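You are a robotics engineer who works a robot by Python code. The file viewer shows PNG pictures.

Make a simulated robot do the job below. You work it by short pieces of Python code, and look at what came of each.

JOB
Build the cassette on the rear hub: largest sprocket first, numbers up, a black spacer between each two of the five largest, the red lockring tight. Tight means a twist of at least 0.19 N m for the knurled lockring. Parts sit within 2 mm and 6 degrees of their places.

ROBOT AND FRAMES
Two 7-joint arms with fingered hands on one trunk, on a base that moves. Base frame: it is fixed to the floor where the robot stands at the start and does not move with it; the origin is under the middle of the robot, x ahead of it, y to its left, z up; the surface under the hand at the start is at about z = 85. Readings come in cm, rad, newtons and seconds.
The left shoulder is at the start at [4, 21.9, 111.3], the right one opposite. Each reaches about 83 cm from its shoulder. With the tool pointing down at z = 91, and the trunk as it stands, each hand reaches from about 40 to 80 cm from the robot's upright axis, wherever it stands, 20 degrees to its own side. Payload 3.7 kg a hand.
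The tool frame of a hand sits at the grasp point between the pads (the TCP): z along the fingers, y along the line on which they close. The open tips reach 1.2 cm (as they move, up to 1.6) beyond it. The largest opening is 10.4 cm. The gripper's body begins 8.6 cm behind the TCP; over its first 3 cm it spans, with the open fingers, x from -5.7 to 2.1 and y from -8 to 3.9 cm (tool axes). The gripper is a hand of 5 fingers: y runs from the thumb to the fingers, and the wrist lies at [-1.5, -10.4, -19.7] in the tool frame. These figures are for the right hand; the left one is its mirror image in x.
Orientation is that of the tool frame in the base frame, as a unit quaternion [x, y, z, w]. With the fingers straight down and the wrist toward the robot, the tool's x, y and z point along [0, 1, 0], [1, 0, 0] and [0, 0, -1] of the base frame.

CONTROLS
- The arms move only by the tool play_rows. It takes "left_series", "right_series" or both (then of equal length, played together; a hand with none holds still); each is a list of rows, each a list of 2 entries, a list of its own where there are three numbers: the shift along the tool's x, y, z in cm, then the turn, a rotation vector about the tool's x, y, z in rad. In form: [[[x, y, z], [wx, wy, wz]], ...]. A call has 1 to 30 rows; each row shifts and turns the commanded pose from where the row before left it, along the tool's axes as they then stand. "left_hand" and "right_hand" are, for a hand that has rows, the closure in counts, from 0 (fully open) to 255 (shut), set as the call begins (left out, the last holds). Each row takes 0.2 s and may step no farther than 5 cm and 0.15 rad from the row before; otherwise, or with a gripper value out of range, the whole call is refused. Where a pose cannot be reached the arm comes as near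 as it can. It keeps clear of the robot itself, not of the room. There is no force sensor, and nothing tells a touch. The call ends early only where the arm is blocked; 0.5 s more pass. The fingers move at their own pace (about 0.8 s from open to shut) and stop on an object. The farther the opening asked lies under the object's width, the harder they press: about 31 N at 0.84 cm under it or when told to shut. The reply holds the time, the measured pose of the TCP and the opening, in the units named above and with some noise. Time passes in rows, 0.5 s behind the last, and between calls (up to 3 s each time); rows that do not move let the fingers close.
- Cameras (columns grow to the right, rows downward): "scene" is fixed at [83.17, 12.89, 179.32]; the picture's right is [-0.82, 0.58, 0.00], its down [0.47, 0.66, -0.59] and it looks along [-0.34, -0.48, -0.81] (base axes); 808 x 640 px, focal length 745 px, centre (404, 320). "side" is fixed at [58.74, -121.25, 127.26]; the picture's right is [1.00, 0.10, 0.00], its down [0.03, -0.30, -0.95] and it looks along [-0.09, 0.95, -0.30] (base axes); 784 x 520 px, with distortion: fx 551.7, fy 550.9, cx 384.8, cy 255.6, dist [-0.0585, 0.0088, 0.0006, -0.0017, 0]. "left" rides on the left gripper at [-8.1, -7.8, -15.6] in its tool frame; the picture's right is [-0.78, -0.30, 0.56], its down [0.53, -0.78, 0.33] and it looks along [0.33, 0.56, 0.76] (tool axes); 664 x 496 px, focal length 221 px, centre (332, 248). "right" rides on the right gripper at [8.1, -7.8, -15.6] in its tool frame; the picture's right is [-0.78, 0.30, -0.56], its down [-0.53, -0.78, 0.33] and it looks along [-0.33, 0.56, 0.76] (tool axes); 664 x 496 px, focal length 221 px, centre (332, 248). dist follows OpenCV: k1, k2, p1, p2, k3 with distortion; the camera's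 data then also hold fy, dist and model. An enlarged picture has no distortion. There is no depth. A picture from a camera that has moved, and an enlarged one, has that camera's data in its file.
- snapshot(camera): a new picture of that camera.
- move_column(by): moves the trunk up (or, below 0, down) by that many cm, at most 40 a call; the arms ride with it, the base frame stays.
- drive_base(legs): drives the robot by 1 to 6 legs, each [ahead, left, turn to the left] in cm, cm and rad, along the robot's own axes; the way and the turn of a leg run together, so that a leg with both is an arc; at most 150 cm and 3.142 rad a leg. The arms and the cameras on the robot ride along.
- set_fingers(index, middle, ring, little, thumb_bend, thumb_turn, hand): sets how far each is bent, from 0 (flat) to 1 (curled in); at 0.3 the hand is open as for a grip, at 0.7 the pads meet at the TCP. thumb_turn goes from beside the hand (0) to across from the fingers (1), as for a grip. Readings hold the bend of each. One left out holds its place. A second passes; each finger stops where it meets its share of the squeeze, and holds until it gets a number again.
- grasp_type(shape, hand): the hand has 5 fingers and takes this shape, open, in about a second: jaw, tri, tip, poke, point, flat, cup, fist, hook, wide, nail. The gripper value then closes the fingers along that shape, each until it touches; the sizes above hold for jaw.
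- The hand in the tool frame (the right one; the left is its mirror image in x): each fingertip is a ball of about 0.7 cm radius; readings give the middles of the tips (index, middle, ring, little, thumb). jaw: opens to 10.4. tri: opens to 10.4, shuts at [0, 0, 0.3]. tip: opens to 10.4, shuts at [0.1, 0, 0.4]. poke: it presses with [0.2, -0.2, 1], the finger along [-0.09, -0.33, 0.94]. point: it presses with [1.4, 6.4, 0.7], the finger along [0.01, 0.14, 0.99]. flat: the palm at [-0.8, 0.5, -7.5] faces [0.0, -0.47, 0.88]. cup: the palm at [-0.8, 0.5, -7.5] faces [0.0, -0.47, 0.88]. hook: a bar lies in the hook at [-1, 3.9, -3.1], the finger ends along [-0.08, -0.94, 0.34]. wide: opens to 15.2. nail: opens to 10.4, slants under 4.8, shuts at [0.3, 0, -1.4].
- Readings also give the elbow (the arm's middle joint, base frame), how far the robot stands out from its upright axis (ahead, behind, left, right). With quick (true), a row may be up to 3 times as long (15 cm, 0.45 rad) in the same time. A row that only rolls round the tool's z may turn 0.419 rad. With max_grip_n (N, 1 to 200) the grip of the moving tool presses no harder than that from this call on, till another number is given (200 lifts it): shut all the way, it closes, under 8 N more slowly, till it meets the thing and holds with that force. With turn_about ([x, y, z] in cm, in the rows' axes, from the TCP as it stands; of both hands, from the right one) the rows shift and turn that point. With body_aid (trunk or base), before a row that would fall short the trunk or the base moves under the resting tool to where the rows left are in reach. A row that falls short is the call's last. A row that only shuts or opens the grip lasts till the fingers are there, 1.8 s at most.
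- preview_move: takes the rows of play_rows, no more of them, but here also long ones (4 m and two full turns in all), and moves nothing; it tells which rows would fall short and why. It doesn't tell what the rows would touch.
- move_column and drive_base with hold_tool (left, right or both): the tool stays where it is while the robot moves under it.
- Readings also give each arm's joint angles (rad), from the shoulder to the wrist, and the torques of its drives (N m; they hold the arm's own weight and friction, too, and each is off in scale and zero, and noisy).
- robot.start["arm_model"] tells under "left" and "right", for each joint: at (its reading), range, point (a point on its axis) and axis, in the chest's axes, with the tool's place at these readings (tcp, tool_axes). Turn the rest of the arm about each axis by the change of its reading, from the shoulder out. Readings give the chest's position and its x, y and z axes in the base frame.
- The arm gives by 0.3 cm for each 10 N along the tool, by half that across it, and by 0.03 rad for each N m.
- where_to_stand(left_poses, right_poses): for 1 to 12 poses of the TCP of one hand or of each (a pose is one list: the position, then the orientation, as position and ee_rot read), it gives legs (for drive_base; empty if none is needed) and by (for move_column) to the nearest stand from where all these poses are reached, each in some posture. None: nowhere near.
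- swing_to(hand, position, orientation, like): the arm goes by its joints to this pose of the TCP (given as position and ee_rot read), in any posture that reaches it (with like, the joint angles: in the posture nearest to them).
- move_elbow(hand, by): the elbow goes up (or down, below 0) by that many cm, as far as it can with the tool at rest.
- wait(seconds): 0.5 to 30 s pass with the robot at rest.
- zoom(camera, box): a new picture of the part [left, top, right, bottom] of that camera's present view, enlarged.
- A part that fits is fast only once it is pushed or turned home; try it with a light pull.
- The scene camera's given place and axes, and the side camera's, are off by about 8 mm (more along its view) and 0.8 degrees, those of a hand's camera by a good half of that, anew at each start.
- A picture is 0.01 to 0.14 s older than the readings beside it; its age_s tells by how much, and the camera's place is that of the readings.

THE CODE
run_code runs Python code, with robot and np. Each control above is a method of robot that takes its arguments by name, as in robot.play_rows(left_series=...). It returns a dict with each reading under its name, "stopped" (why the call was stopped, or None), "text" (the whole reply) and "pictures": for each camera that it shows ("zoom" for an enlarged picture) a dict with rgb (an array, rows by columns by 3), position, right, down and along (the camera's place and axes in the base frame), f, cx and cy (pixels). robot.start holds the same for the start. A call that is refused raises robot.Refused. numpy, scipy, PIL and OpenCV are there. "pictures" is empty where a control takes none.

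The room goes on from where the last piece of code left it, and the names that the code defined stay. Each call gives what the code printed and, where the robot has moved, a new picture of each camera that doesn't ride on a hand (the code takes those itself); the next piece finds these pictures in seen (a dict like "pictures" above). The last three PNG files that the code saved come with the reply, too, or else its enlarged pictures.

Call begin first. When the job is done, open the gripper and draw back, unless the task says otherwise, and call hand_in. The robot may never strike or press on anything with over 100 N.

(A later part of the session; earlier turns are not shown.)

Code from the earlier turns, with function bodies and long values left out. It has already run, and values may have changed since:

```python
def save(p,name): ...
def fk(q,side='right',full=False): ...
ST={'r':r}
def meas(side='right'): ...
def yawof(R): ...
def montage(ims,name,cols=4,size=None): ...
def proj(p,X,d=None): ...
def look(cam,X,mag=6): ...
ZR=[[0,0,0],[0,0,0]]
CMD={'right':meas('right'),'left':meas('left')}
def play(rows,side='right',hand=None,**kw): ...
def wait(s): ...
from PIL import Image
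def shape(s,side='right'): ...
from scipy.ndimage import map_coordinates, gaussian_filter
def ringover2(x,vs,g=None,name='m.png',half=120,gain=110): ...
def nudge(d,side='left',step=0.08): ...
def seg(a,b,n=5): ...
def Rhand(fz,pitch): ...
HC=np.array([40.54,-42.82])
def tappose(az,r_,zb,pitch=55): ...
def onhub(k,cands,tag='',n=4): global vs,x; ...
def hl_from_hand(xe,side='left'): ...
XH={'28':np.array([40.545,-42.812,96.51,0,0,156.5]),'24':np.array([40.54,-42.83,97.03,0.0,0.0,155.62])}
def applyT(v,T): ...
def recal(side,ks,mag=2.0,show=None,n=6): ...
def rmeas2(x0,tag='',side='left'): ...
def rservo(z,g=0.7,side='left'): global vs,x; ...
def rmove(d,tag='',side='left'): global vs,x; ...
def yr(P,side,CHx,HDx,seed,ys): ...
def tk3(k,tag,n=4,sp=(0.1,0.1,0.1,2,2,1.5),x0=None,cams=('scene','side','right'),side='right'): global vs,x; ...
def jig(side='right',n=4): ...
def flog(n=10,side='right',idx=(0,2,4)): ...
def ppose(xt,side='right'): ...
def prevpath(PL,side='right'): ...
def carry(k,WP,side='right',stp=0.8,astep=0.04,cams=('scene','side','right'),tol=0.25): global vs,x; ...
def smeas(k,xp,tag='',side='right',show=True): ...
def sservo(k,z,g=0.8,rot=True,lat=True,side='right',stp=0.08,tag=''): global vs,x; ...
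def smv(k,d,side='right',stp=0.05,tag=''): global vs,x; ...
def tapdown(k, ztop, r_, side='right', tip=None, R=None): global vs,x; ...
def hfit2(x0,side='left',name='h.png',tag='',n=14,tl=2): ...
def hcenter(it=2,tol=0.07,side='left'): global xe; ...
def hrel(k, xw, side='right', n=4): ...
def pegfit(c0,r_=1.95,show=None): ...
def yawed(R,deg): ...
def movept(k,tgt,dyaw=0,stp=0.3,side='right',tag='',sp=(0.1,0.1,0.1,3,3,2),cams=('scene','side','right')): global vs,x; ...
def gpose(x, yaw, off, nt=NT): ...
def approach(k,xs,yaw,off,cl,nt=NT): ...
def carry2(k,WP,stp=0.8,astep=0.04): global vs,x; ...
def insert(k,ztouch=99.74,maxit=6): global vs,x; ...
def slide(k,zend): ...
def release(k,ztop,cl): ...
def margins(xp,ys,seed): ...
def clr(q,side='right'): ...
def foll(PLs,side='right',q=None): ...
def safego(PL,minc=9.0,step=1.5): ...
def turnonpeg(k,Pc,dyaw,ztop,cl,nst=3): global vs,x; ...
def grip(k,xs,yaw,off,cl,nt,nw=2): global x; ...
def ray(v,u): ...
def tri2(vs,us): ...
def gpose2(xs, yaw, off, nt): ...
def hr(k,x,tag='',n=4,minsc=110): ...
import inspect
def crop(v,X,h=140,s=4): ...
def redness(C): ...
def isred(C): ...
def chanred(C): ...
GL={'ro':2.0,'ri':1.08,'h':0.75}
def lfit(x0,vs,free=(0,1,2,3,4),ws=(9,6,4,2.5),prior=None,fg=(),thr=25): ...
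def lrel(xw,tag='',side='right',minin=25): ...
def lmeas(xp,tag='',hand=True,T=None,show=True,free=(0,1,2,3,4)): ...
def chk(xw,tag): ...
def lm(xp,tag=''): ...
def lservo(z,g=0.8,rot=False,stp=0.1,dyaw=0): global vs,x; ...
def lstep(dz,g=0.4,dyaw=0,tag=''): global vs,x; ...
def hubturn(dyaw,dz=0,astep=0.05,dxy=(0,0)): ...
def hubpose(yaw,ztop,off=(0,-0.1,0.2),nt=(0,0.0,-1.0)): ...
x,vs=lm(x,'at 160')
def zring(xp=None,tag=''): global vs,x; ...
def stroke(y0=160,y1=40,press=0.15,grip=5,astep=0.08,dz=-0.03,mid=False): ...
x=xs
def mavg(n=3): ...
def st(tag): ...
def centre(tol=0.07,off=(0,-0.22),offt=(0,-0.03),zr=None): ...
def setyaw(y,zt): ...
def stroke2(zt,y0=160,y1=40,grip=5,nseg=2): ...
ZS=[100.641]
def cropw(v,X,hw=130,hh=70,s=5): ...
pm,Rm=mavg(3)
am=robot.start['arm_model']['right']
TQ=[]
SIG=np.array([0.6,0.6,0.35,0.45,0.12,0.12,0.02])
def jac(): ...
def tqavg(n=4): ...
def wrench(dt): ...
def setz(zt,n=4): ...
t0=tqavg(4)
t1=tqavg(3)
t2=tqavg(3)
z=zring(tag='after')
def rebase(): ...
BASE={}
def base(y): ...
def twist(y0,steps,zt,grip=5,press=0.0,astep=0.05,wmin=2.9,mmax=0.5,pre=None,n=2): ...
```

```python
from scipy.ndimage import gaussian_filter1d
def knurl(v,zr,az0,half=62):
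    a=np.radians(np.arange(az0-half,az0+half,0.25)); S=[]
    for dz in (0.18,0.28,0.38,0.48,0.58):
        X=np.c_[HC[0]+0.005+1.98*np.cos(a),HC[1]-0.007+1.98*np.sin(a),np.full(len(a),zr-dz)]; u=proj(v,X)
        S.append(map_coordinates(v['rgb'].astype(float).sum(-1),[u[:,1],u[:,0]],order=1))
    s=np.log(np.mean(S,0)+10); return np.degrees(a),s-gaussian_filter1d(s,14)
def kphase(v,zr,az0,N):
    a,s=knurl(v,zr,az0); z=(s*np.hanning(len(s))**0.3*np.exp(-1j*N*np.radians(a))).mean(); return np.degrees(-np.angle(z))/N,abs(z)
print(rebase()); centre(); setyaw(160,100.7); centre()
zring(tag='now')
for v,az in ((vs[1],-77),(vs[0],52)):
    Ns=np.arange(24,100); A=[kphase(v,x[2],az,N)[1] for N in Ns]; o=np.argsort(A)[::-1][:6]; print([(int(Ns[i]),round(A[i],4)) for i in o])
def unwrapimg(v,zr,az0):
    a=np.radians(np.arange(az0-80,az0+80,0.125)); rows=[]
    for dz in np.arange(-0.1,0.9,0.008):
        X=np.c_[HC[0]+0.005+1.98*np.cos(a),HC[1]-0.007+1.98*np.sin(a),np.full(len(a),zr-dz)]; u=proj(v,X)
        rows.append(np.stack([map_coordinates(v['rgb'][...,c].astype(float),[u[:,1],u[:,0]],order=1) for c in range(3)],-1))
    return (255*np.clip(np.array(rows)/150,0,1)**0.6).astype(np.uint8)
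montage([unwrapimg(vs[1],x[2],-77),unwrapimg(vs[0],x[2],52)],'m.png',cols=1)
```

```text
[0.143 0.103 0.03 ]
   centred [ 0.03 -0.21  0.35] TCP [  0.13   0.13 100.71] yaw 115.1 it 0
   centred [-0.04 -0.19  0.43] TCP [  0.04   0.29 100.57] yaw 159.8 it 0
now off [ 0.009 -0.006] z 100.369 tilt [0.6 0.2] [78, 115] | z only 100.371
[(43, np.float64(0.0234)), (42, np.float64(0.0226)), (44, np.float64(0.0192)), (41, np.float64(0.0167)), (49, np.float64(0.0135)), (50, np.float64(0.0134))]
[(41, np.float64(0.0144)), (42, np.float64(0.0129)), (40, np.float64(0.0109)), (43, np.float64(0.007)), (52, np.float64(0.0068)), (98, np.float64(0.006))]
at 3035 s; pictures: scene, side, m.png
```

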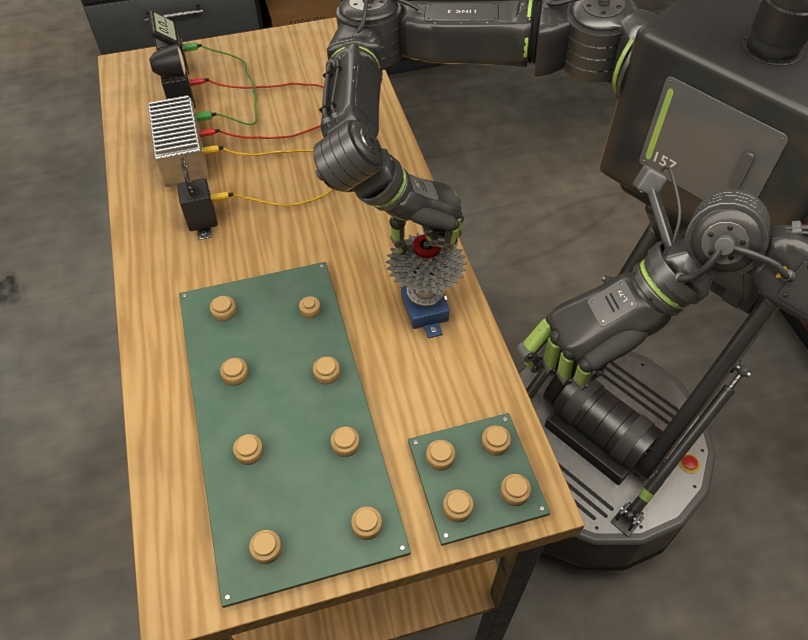

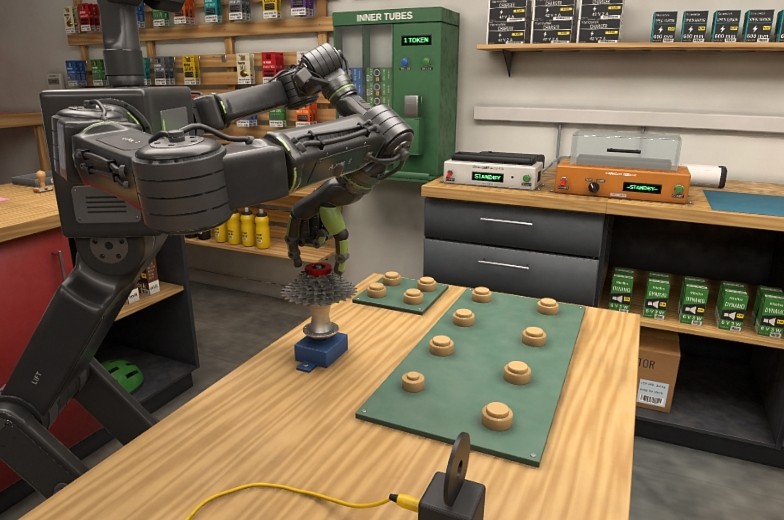

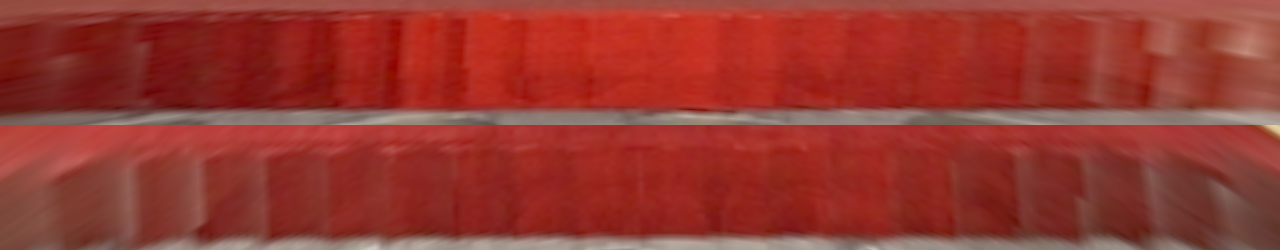

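```python
def ksig(zr):
    v=look('side',[*HC,100.3],6); a,s=knurl(v,zr,-80,half=42); s=gaussian_filter1d(s,1.5); return np.gradient(s),v
def kshift(s0,s1,lo=-1.5,hi=6.5):
    # clockwise turn from s0 to s1, degrees
    ks=np.arange(int(lo*4),int(hi*4)+1); n=len(s0); m=30
    C=[np.corrcoef(np.tanh(s0[m:n-m]/0.01),np.tanh(s1[m-k:n-m-k]/0.01))[0,1] for k in ks]; j=int(np.argmax(C)); return ks[j]/4,round(C[j],2)
def twist(y0,steps,zt,grip=5,press=0.0,astep=0.03,wmin=2.9,mmax=0.5,n=2,cl=255,rel=True):
    setyaw(y0+4,CMD['right'][0][2]); hubturn(-4,0); centre(); setz(zt)
    K={'s':ksig(x[2])[0],'tot':0}; K['s0']=K['s']
    r=play([ZR]*6,'right',cl,max_grip_n=grip); out=[]
    def log(tag):
        t=tqavg(n); r=ST['r']; w=wrench(t-base(yawof(CMD['right'][1]))); pm,Rm=meas('right'); s,v=ksig(x[2]); d,cc=kshift(K['s'],s); K['s']=s; K['tot']+=d; ST['held']=v
        print('  ',tag,'TCP',np.round(pm-np.r_[HC,0],2),'w %.2f'%r['right_width'],np.array(r['right_fingertips'])[[0,4]].tolist(),'F',w[:3].round(1),'Mz %.3f'%w[5],'j7 %.2f'%t[6],'| ring +%.2f (%.2f) = %.1f'%(d,cc,K['tot'])); out.append(w); return t,w,pm
    t,w,pm=log('closed')
    if press: nudge([0,0,-press],'right'); t,w,pm=log('pressed')
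    for d in steps:
        if ST['r']['right_width']<wmin or np.linalg.norm(pm[:2]-HC)>0.7 or w[5]>mmax or np.linalg.norm(w[:3])>35: break
        hubturn(-d,0,astep=astep); t,w,pm=log('yaw %.0f'%yawof(CMD['right'][1]))
    r=play([ZR]*3,'right',112,max_grip_n=200); t2=tqavg(3); print('   by release',wrench(t-t2).round(3),'ring',kshift(K['s'],ksig(x[2])[0],-4,4))
    if press: nudge([0,0,press],'right')
    z=zring(tag='   after'); ZS.append(z); print('   descent %.3f'%(ZS[-2]-ZS[-1])); return out
out=twist(160,[3]*8,100.64,grip=15,press=0.15,wmin=2.7,mmax=0.45)
montage([cropw(ST['held'],[*HC,100.3],160,80,5),cropw(vs[1],[*HC,100.3],160,80,5)],'m.png',cols=1)
```

```text
centred [-0.04 -0.2   0.44] TCP [  0.15   0.24 100.64] yaw 160.1 it 0
   tool z 100.64
   closed TCP [ -0.14   0.22 101.12] w 2.21 [[0.0, 1.77, 0.39], [-0.05, -1.89, 0.17]] F [-2.  -2.6  8.6] Mz 0.067 j7 -0.10 | ring +0.00 (0.94) = 0.0
   pressed TCP [ -0.14   0.24 101.09] w 2.20 [[0.0, 1.77, 0.39], [-0.05, -1.89, 0.17]] F [-1.6 -2.5 12.1] Mz 0.068 j7 -0.11 | ring +0.00 (0.96) = 0.0
   by release [-1.613 -2.517 12.044 -0.038 -0.     0.07 ] ring (np.float64(0.0), np.float64(0.94))
   after off [ 0.009 -0.006] z 100.369 tilt [0.6 0.2] [79, 116] | z only 100.371
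   descent 0.002
at 3049 s; pictures: scene, side, m.png
```

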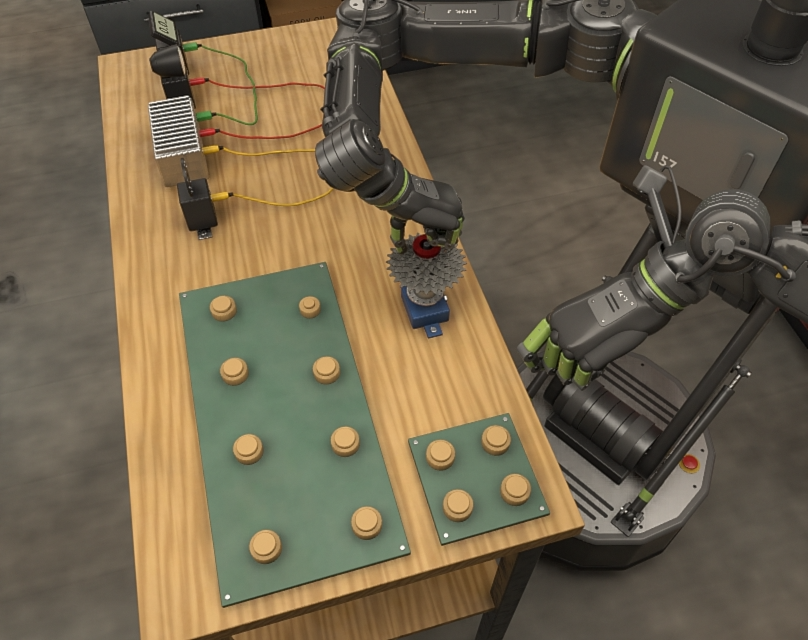

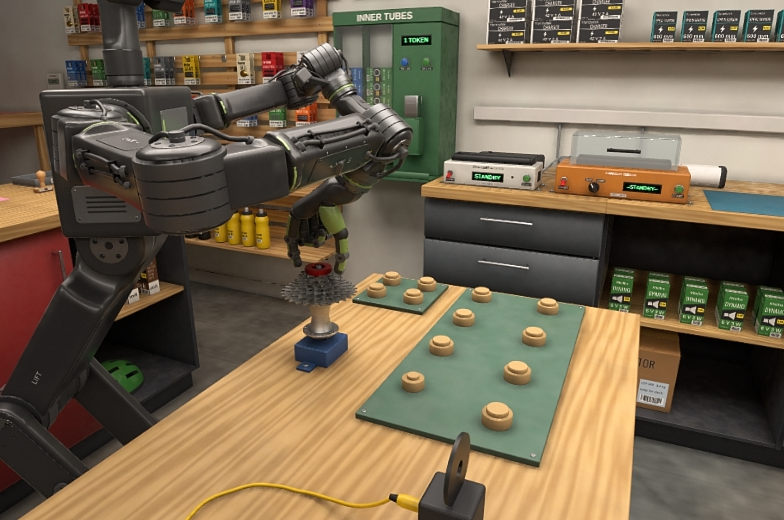

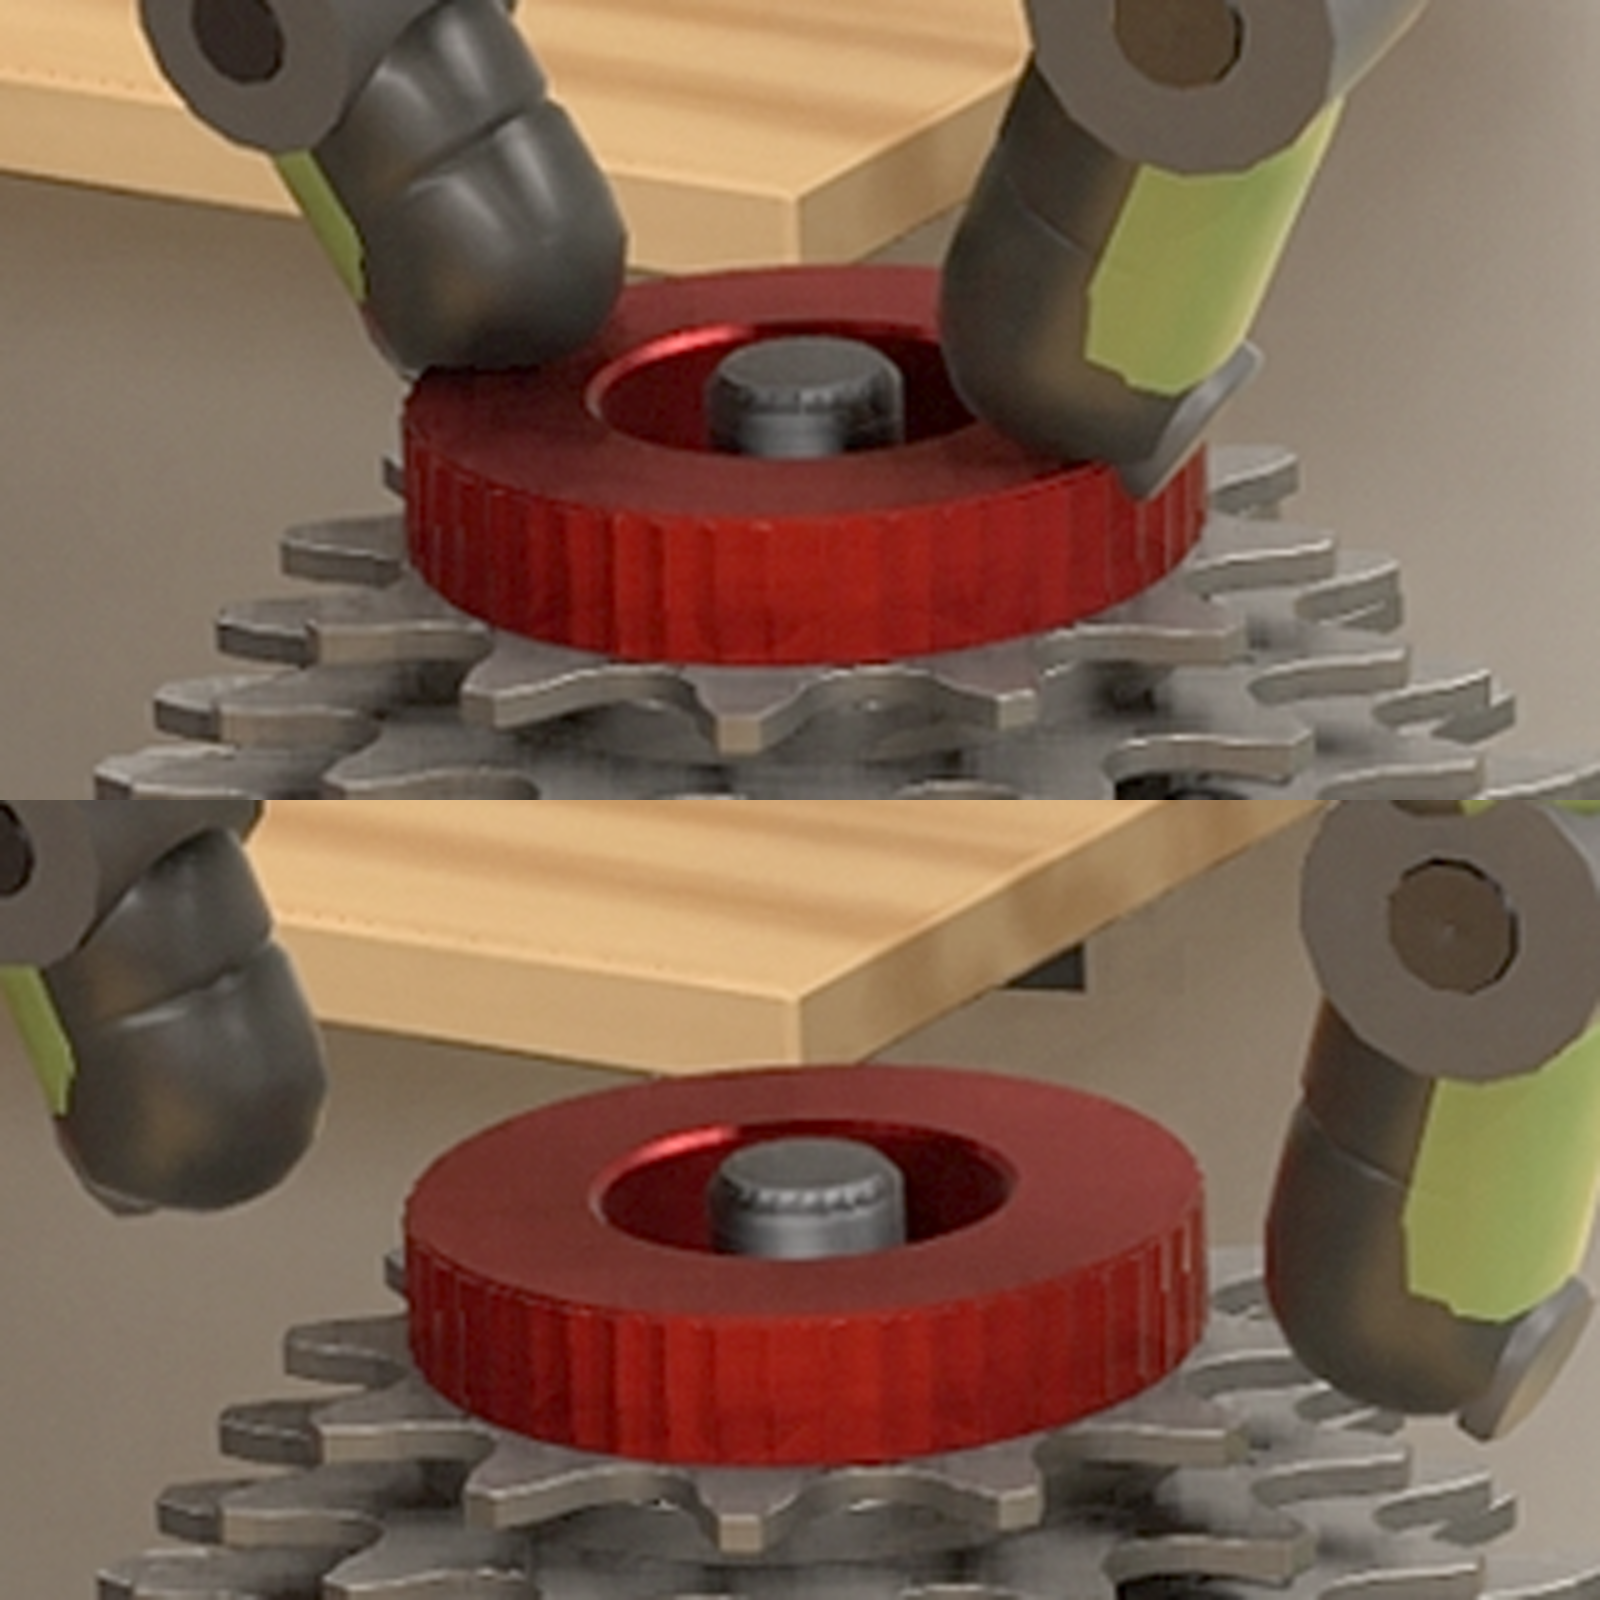

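```python
out=twist(160,[3]*7,100.60,grip=15,press=0.15,wmin=1.7,mmax=0.5)
montage([cropw(ST['held'],[*HC,100.3],160,80,5),cropw(vs[1],[*HC,100.3],160,80,5)],'m.png',cols=1)
```

```text
centred [ 0.03 -0.19  0.39] TCP [  0.09   0.23 100.77] yaw 160.0 it 0
   tool z 100.58
   closed TCP [ -0.02   0.07 100.84] w 2.38 [[-0.03, 1.69, 0.28], [-0.05, -1.67, 0.25]] F [ 0.4 -0.2  7.6] Mz 0.020 j7 -0.01 | ring +0.00 (0.94) = 0.0
   pressed TCP [ -0.06   0.1  100.86] w 2.18 [[-0.03, 1.63, 0.36], [-0.1, -1.62, 0.21]] F [ 0.8 -0.6 11.4] Mz 0.012 j7 -0.04 | ring +0.00 (0.96) = 0.0
   yaw 157 TCP [ -0.08   0.24 101.02] w 1.76 [[-0.03, 1.49, 0.25], [-0.19, -1.53, 0.24]] F [-0.5 -0.1 11.2] Mz 0.063 j7 -0.04 | ring +0.00 (0.95) = 0.0
   yaw 154 TCP [  0.13   0.47 100.97] w 1.50 [[0.26, 1.5, 0.45], [-0.24, -1.48, 0.38]] F [ 3.8 -0.4 10.9] Mz -0.053 j7 0.03 | ring +0.00 (0.96) = 0.0
   by release [ 3.823 -0.415 10.933  0.026  0.    -0.042] ring (np.float64(0.0), np.float64(0.94))
   after off [ 0.01  -0.007] z 100.369 tilt [0.5 0.2] [67, 114] | z only 100.371
   descent 0.001
at 3070 s; pictures: scene, side, m.png
```

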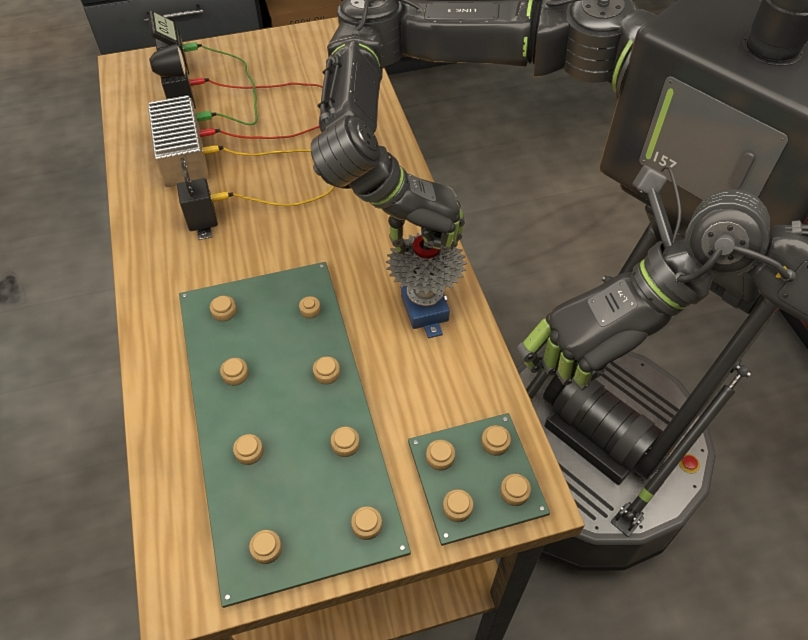

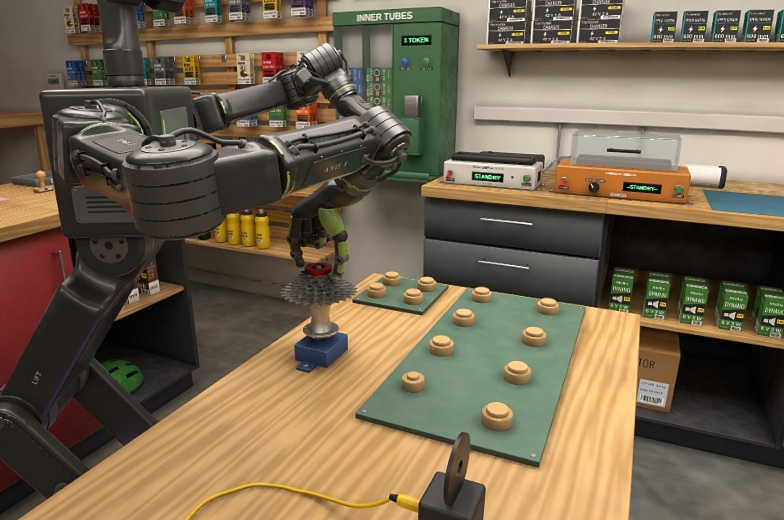

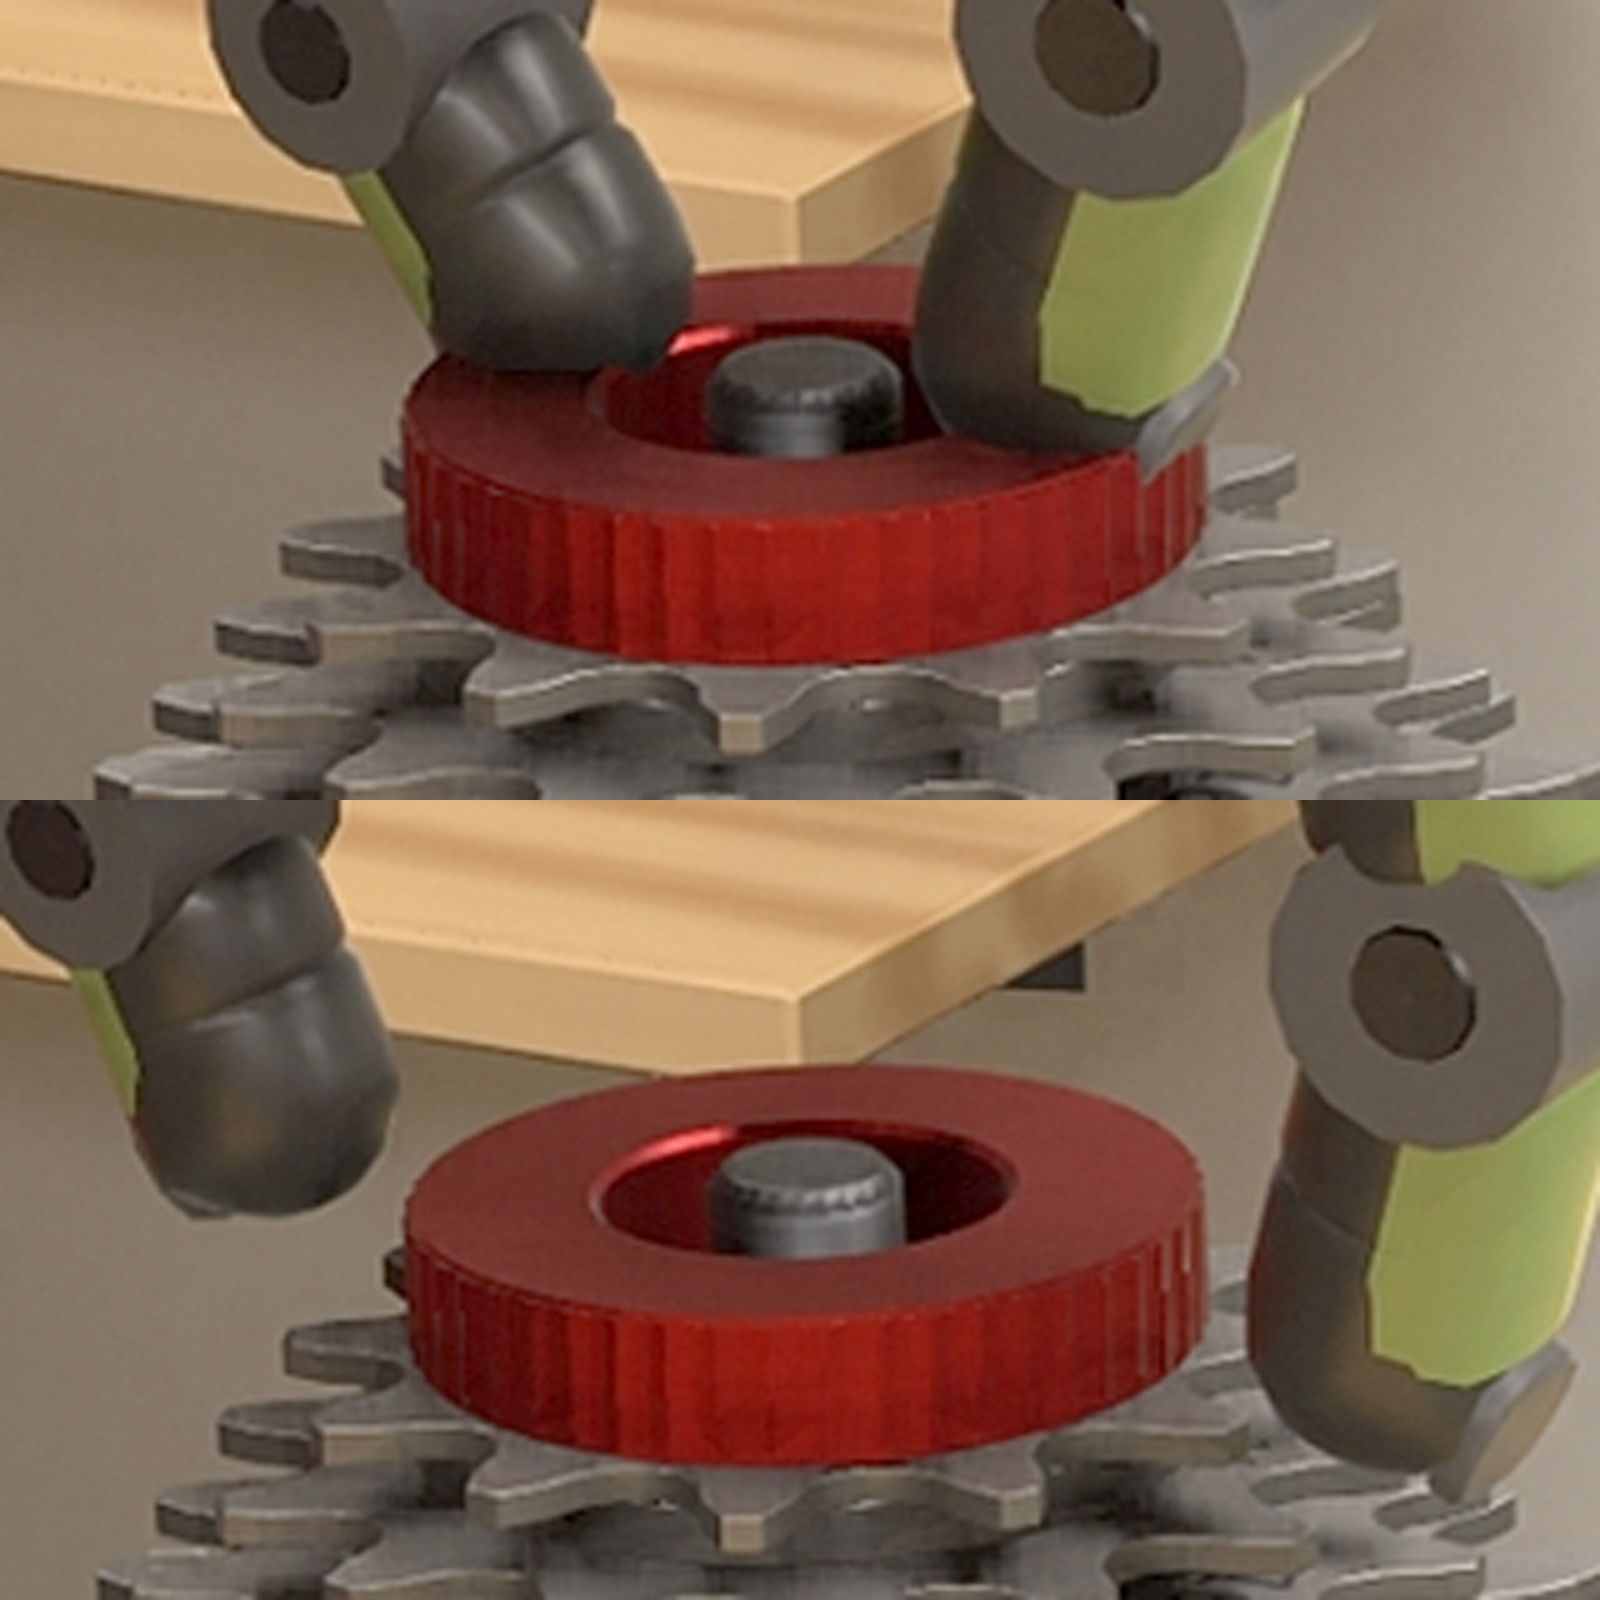

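```python
print(rebase()); setyaw(170,100.9); 
BASE[170]=tqavg(3); hubturn(-10,0); centre()
r=play([ZR]*4,'right',152,max_grip_n=200); st('preclosed')
t0=tqavg(3); ims=[]
for i in range(8):
    nudge([0,0,-0.1],'right'); t=tqavg(2); w=wrench(t-t0); r=ST['r']
    print('cmd z %.2f meas %.2f'%(CMD['right'][0][2],meas('right')[0][2]),np.array(r['right_fingertips'])[[0,4]].tolist(),'F',w[:3].round(1),'Mz %.3f'%w[5])
    if w[2]>5: break
v=look('side',[*HC,100.3],6); im=cropw(v,[*HC,100.3],160,80,5)
Image.fromarray(im).save('m.png')
```

```text
[0.09  0.167 0.   ]
   centred [-0.   -0.23  0.56] TCP [  0.02   0.19 100.89] yaw 160.2 it 1
preclosed TCP-HC [  0.02   0.2  100.89] w 4.25 [[0.0, 2.87, 0.38], [-0.02, -2.88, 0.29]] tq [12.1   0.94  5.69  0.29  0.68 -0.09  0.03]
cmd z 100.80 meas 100.81 [[0.0, 2.87, 0.38], [-0.02, -2.88, 0.29]] F [-0.1 -0.2 -0.1] Mz -0.014
cmd z 100.70 meas 100.63 [[0.0, 2.87, 0.38], [-0.02, -2.88, 0.29]] F [-0.1  0.  -0. ] Mz -0.009
cmd z 100.60 meas 100.50 [[0.0, 2.87, 0.38], [-0.02, -2.88, 0.29]] F [-0.1  0.1  0.1] Mz -0.005
cmd z 100.50 meas 100.50 [[0.0, 2.87, 0.38], [-0.02, -2.88, 0.29]] F [-0.2 -0.2 -0.3] Mz -0.009
cmd z 100.40 meas 100.53 [[0.0, 2.87, 0.38], [-0.02, -2.88, 0.29]] F [0.1 0.2 0.8] Mz 0.002
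cmd z 100.30 meas 100.37 [[0.0, 2.87, 0.38], [-0.02, -2.88, 0.29]] F [-0.   0.6  2.6] Mz -0.004
cmd z 100.20 meas 100.39 [[0.0, 2.87, 0.38], [-0.02, -2.88, 0.29]] F [-0.1 -0.   2.8] Mz -0.006
cmd z 100.10 meas 100.28 [[0.02, 2.99, 0.39], [-0.06, -2.98, 0.35]] F [-0.2  0.1  5.2] Mz -0.001
at 3098 s; pictures: scene, side, m.png
```

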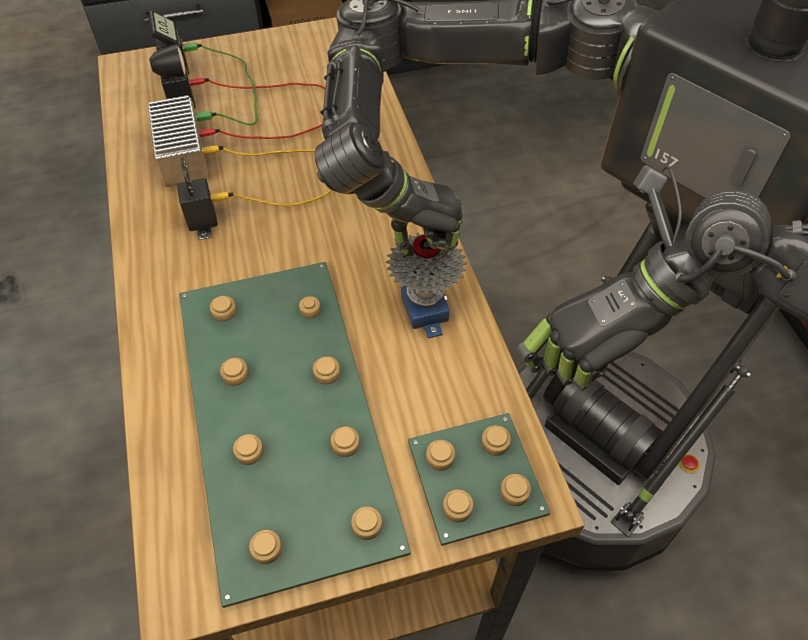

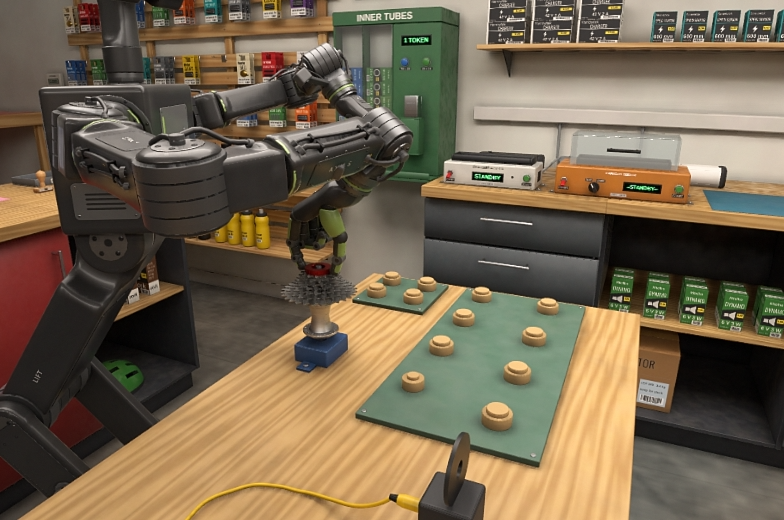

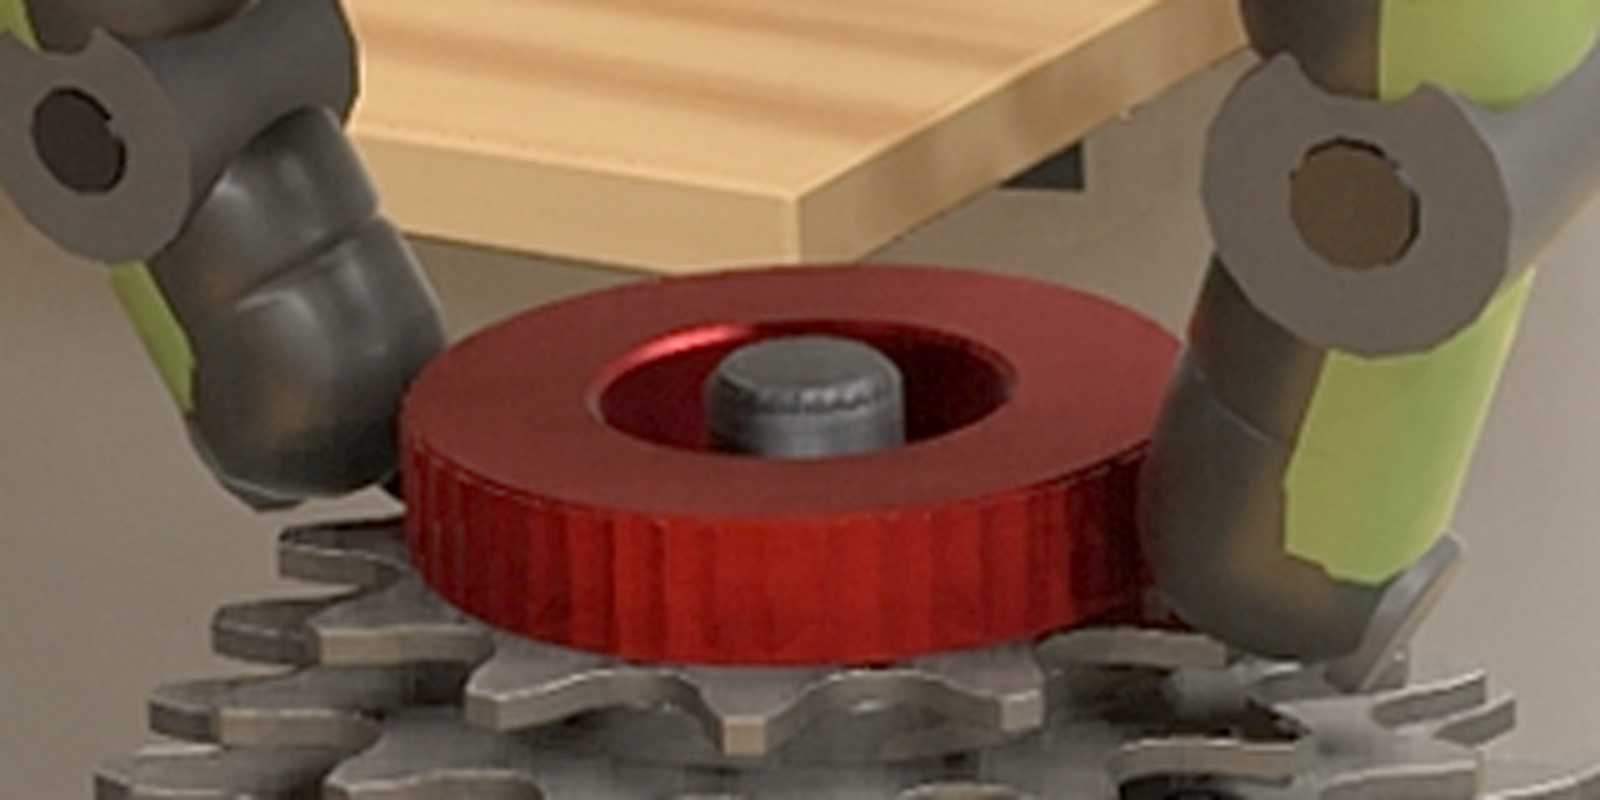

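```python
K={'s':ksig(x[2])[0],'tot':0}
def log(tag,n=2):
    t=tqavg(n); r=ST['r']; w=wrench(t-base(yawof(CMD['right'][1]))); pm,Rm=meas('right'); s,v=ksig(x[2]); d,cc=kshift(K['s'],s); K['s']=s; K['tot']+=d; ST['held']=v
    print('  ',tag,'TCP',np.round(pm-np.r_[HC,0],2),'w %.2f'%r['right_width'],np.array(r['right_fingertips'])[[0,4]].tolist(),'F',w[:3].round(1),'Mz %.3f'%w[5],'j7 %.2f'%t[6],'| ring +%.2f (%.2f) = %.1f'%(d,cc,K['tot'])); return t,w,pm
r=play([ZR]*5,'right',255,max_grip_n=12); log('closed'); im1=cropw(ST['held'],[*HC,100.3],160,80,5)
wait(2); log('later'); im2=cropw(ST['held'],[*HC,100.3],160,80,5)
montage([im1,im2],'m.png',cols=1)
```

```text
closed TCP [  0.18   0.56 100.08] w 2.99 [[-0.03, 1.94, 0.36], [-0.38, -2.06, 0.19]] F [8.5 2.4 0.8] Mz -0.063 j7 0.30 | ring +2.25 (0.90) = 2.2
   later TCP [  0.19   0.55 100.08] w 3.01 [[-0.03, 1.94, 0.36], [-0.38, -2.06, 0.19]] F [8.4 2.2 0.7] Mz -0.055 j7 0.30 | ring +0.00 (0.97) = 2.2
at 3110 s; pictures: scene, side, m.png
```

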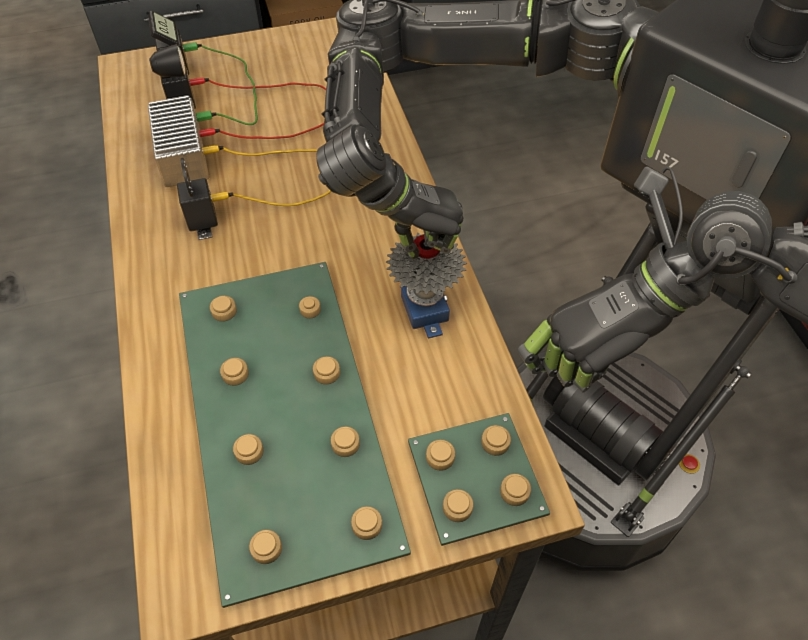

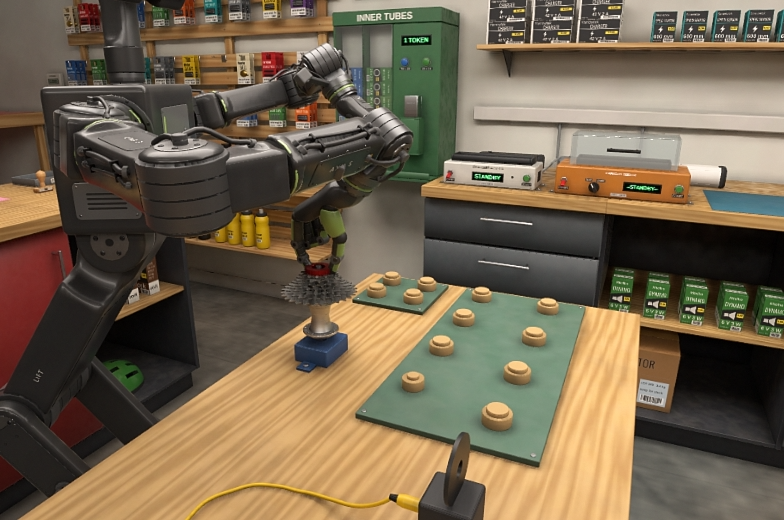

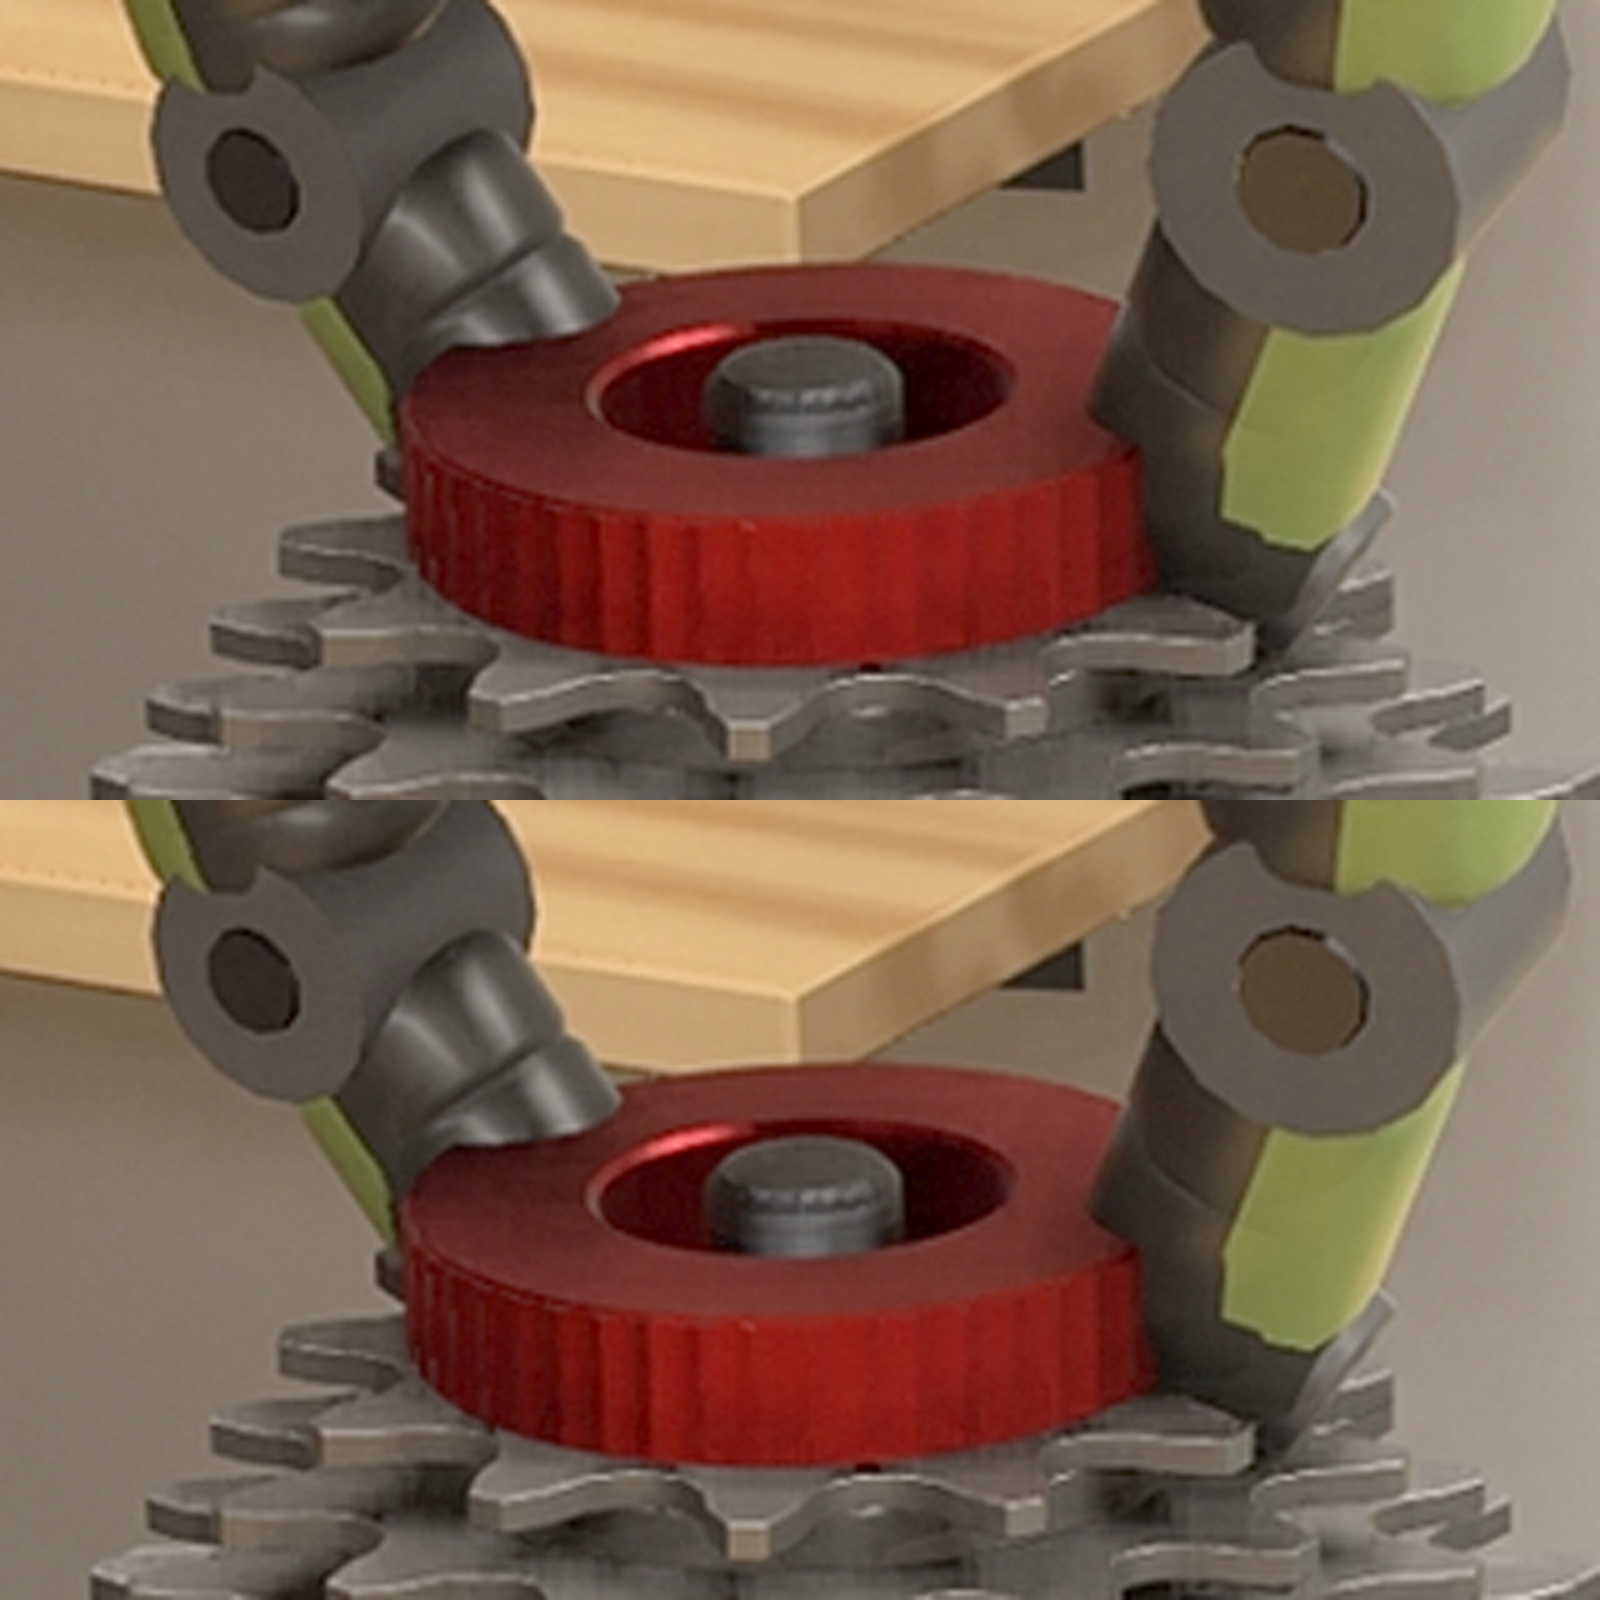

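```python
r=play([ZR]*3,'right',112,max_grip_n=200); log('open')
nudge([0,0,3.0],'right',step=0.5); print(rebase())
zring(tag='ring'); xs=x.copy()
for k in ('12','14','16'): onhub(k,[XH[k]],k,n=2)
x=xs
shape('tri') if 'side' not in inspect.signature(shape).parameters else shape('tri',side='right')
for cl in (110,130,150,160):
    r=play([ZR]*4,'right',cl,max_grip_n=200); wait(0.5); print(cl,ST['r']['right_width'],ST['r']['right_fingertips'],ST['r']['right_bend'])
save(look('side',[*HC,101.5],6),'m.png')
```

```text
open TCP [ -0.03   0.13 100.1 ] w 6.04 [[-0.01, 3.7, 0.44], [-0.08, -3.69, 0.27]] F [0.1 0.  0.1] Mz 0.002 j7 0.04 | ring +0.00 (0.92) = 2.2
[-0.082  0.046 -0.062]
ring off [ 0.01  -0.005] z 100.372 tilt [0.6 0.1] [114, 116] | z only 100.377
12 [ 40.54 -42.82  99.56   0.23   0.16 156.21] sc 156
14 [ 40.54 -42.82  99.04   0.12  -0.02 156.35] sc 208
16 [ 40.54 -42.82  98.51   0.01  -0.01 156.39] sc 296
110 5.85 [[0.9, 3.74, 0.38], [-0.91, 3.72, 0.38], [-2.48, -0.66, -5.57], [-3.58, -0.78, -6.25], [0.04, -3.8, 0.26]] [0.47, 0.47, 0.95, 0.96, 0.48, 1.0]
130 5.06 [[0.81, 3.18, 0.4], [-0.82, 3.27, 0.33], [-2.48, -0.66, -5.57], [-3.64, -0.78, -6.16], [0.0, -3.27, 0.25]] [0.51, 0.51, 0.95, 0.96, 0.5, 1.0]
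150 4.19 [[0.86, 2.87, 0.38], [-0.93, 2.75, 0.46], [-2.44, -0.69, -5.59], [-3.72, -0.8, -6.19], [-0.01, -2.92, 0.26]] [0.53, 0.54, 0.95, 0.96, 0.55, 1.0]
160 3.92 [[0.8, 2.64, 0.38], [-0.86, 2.7, 0.44], [-2.51, -0.67, -5.5], [-3.65, -0.7, -6.14], [-0.05, -2.76, 0.26]] [0.55, 0.55, 0.95, 0.96, 0.55, 1.0]
at 3127 s; pictures: scene, side, m.png
```

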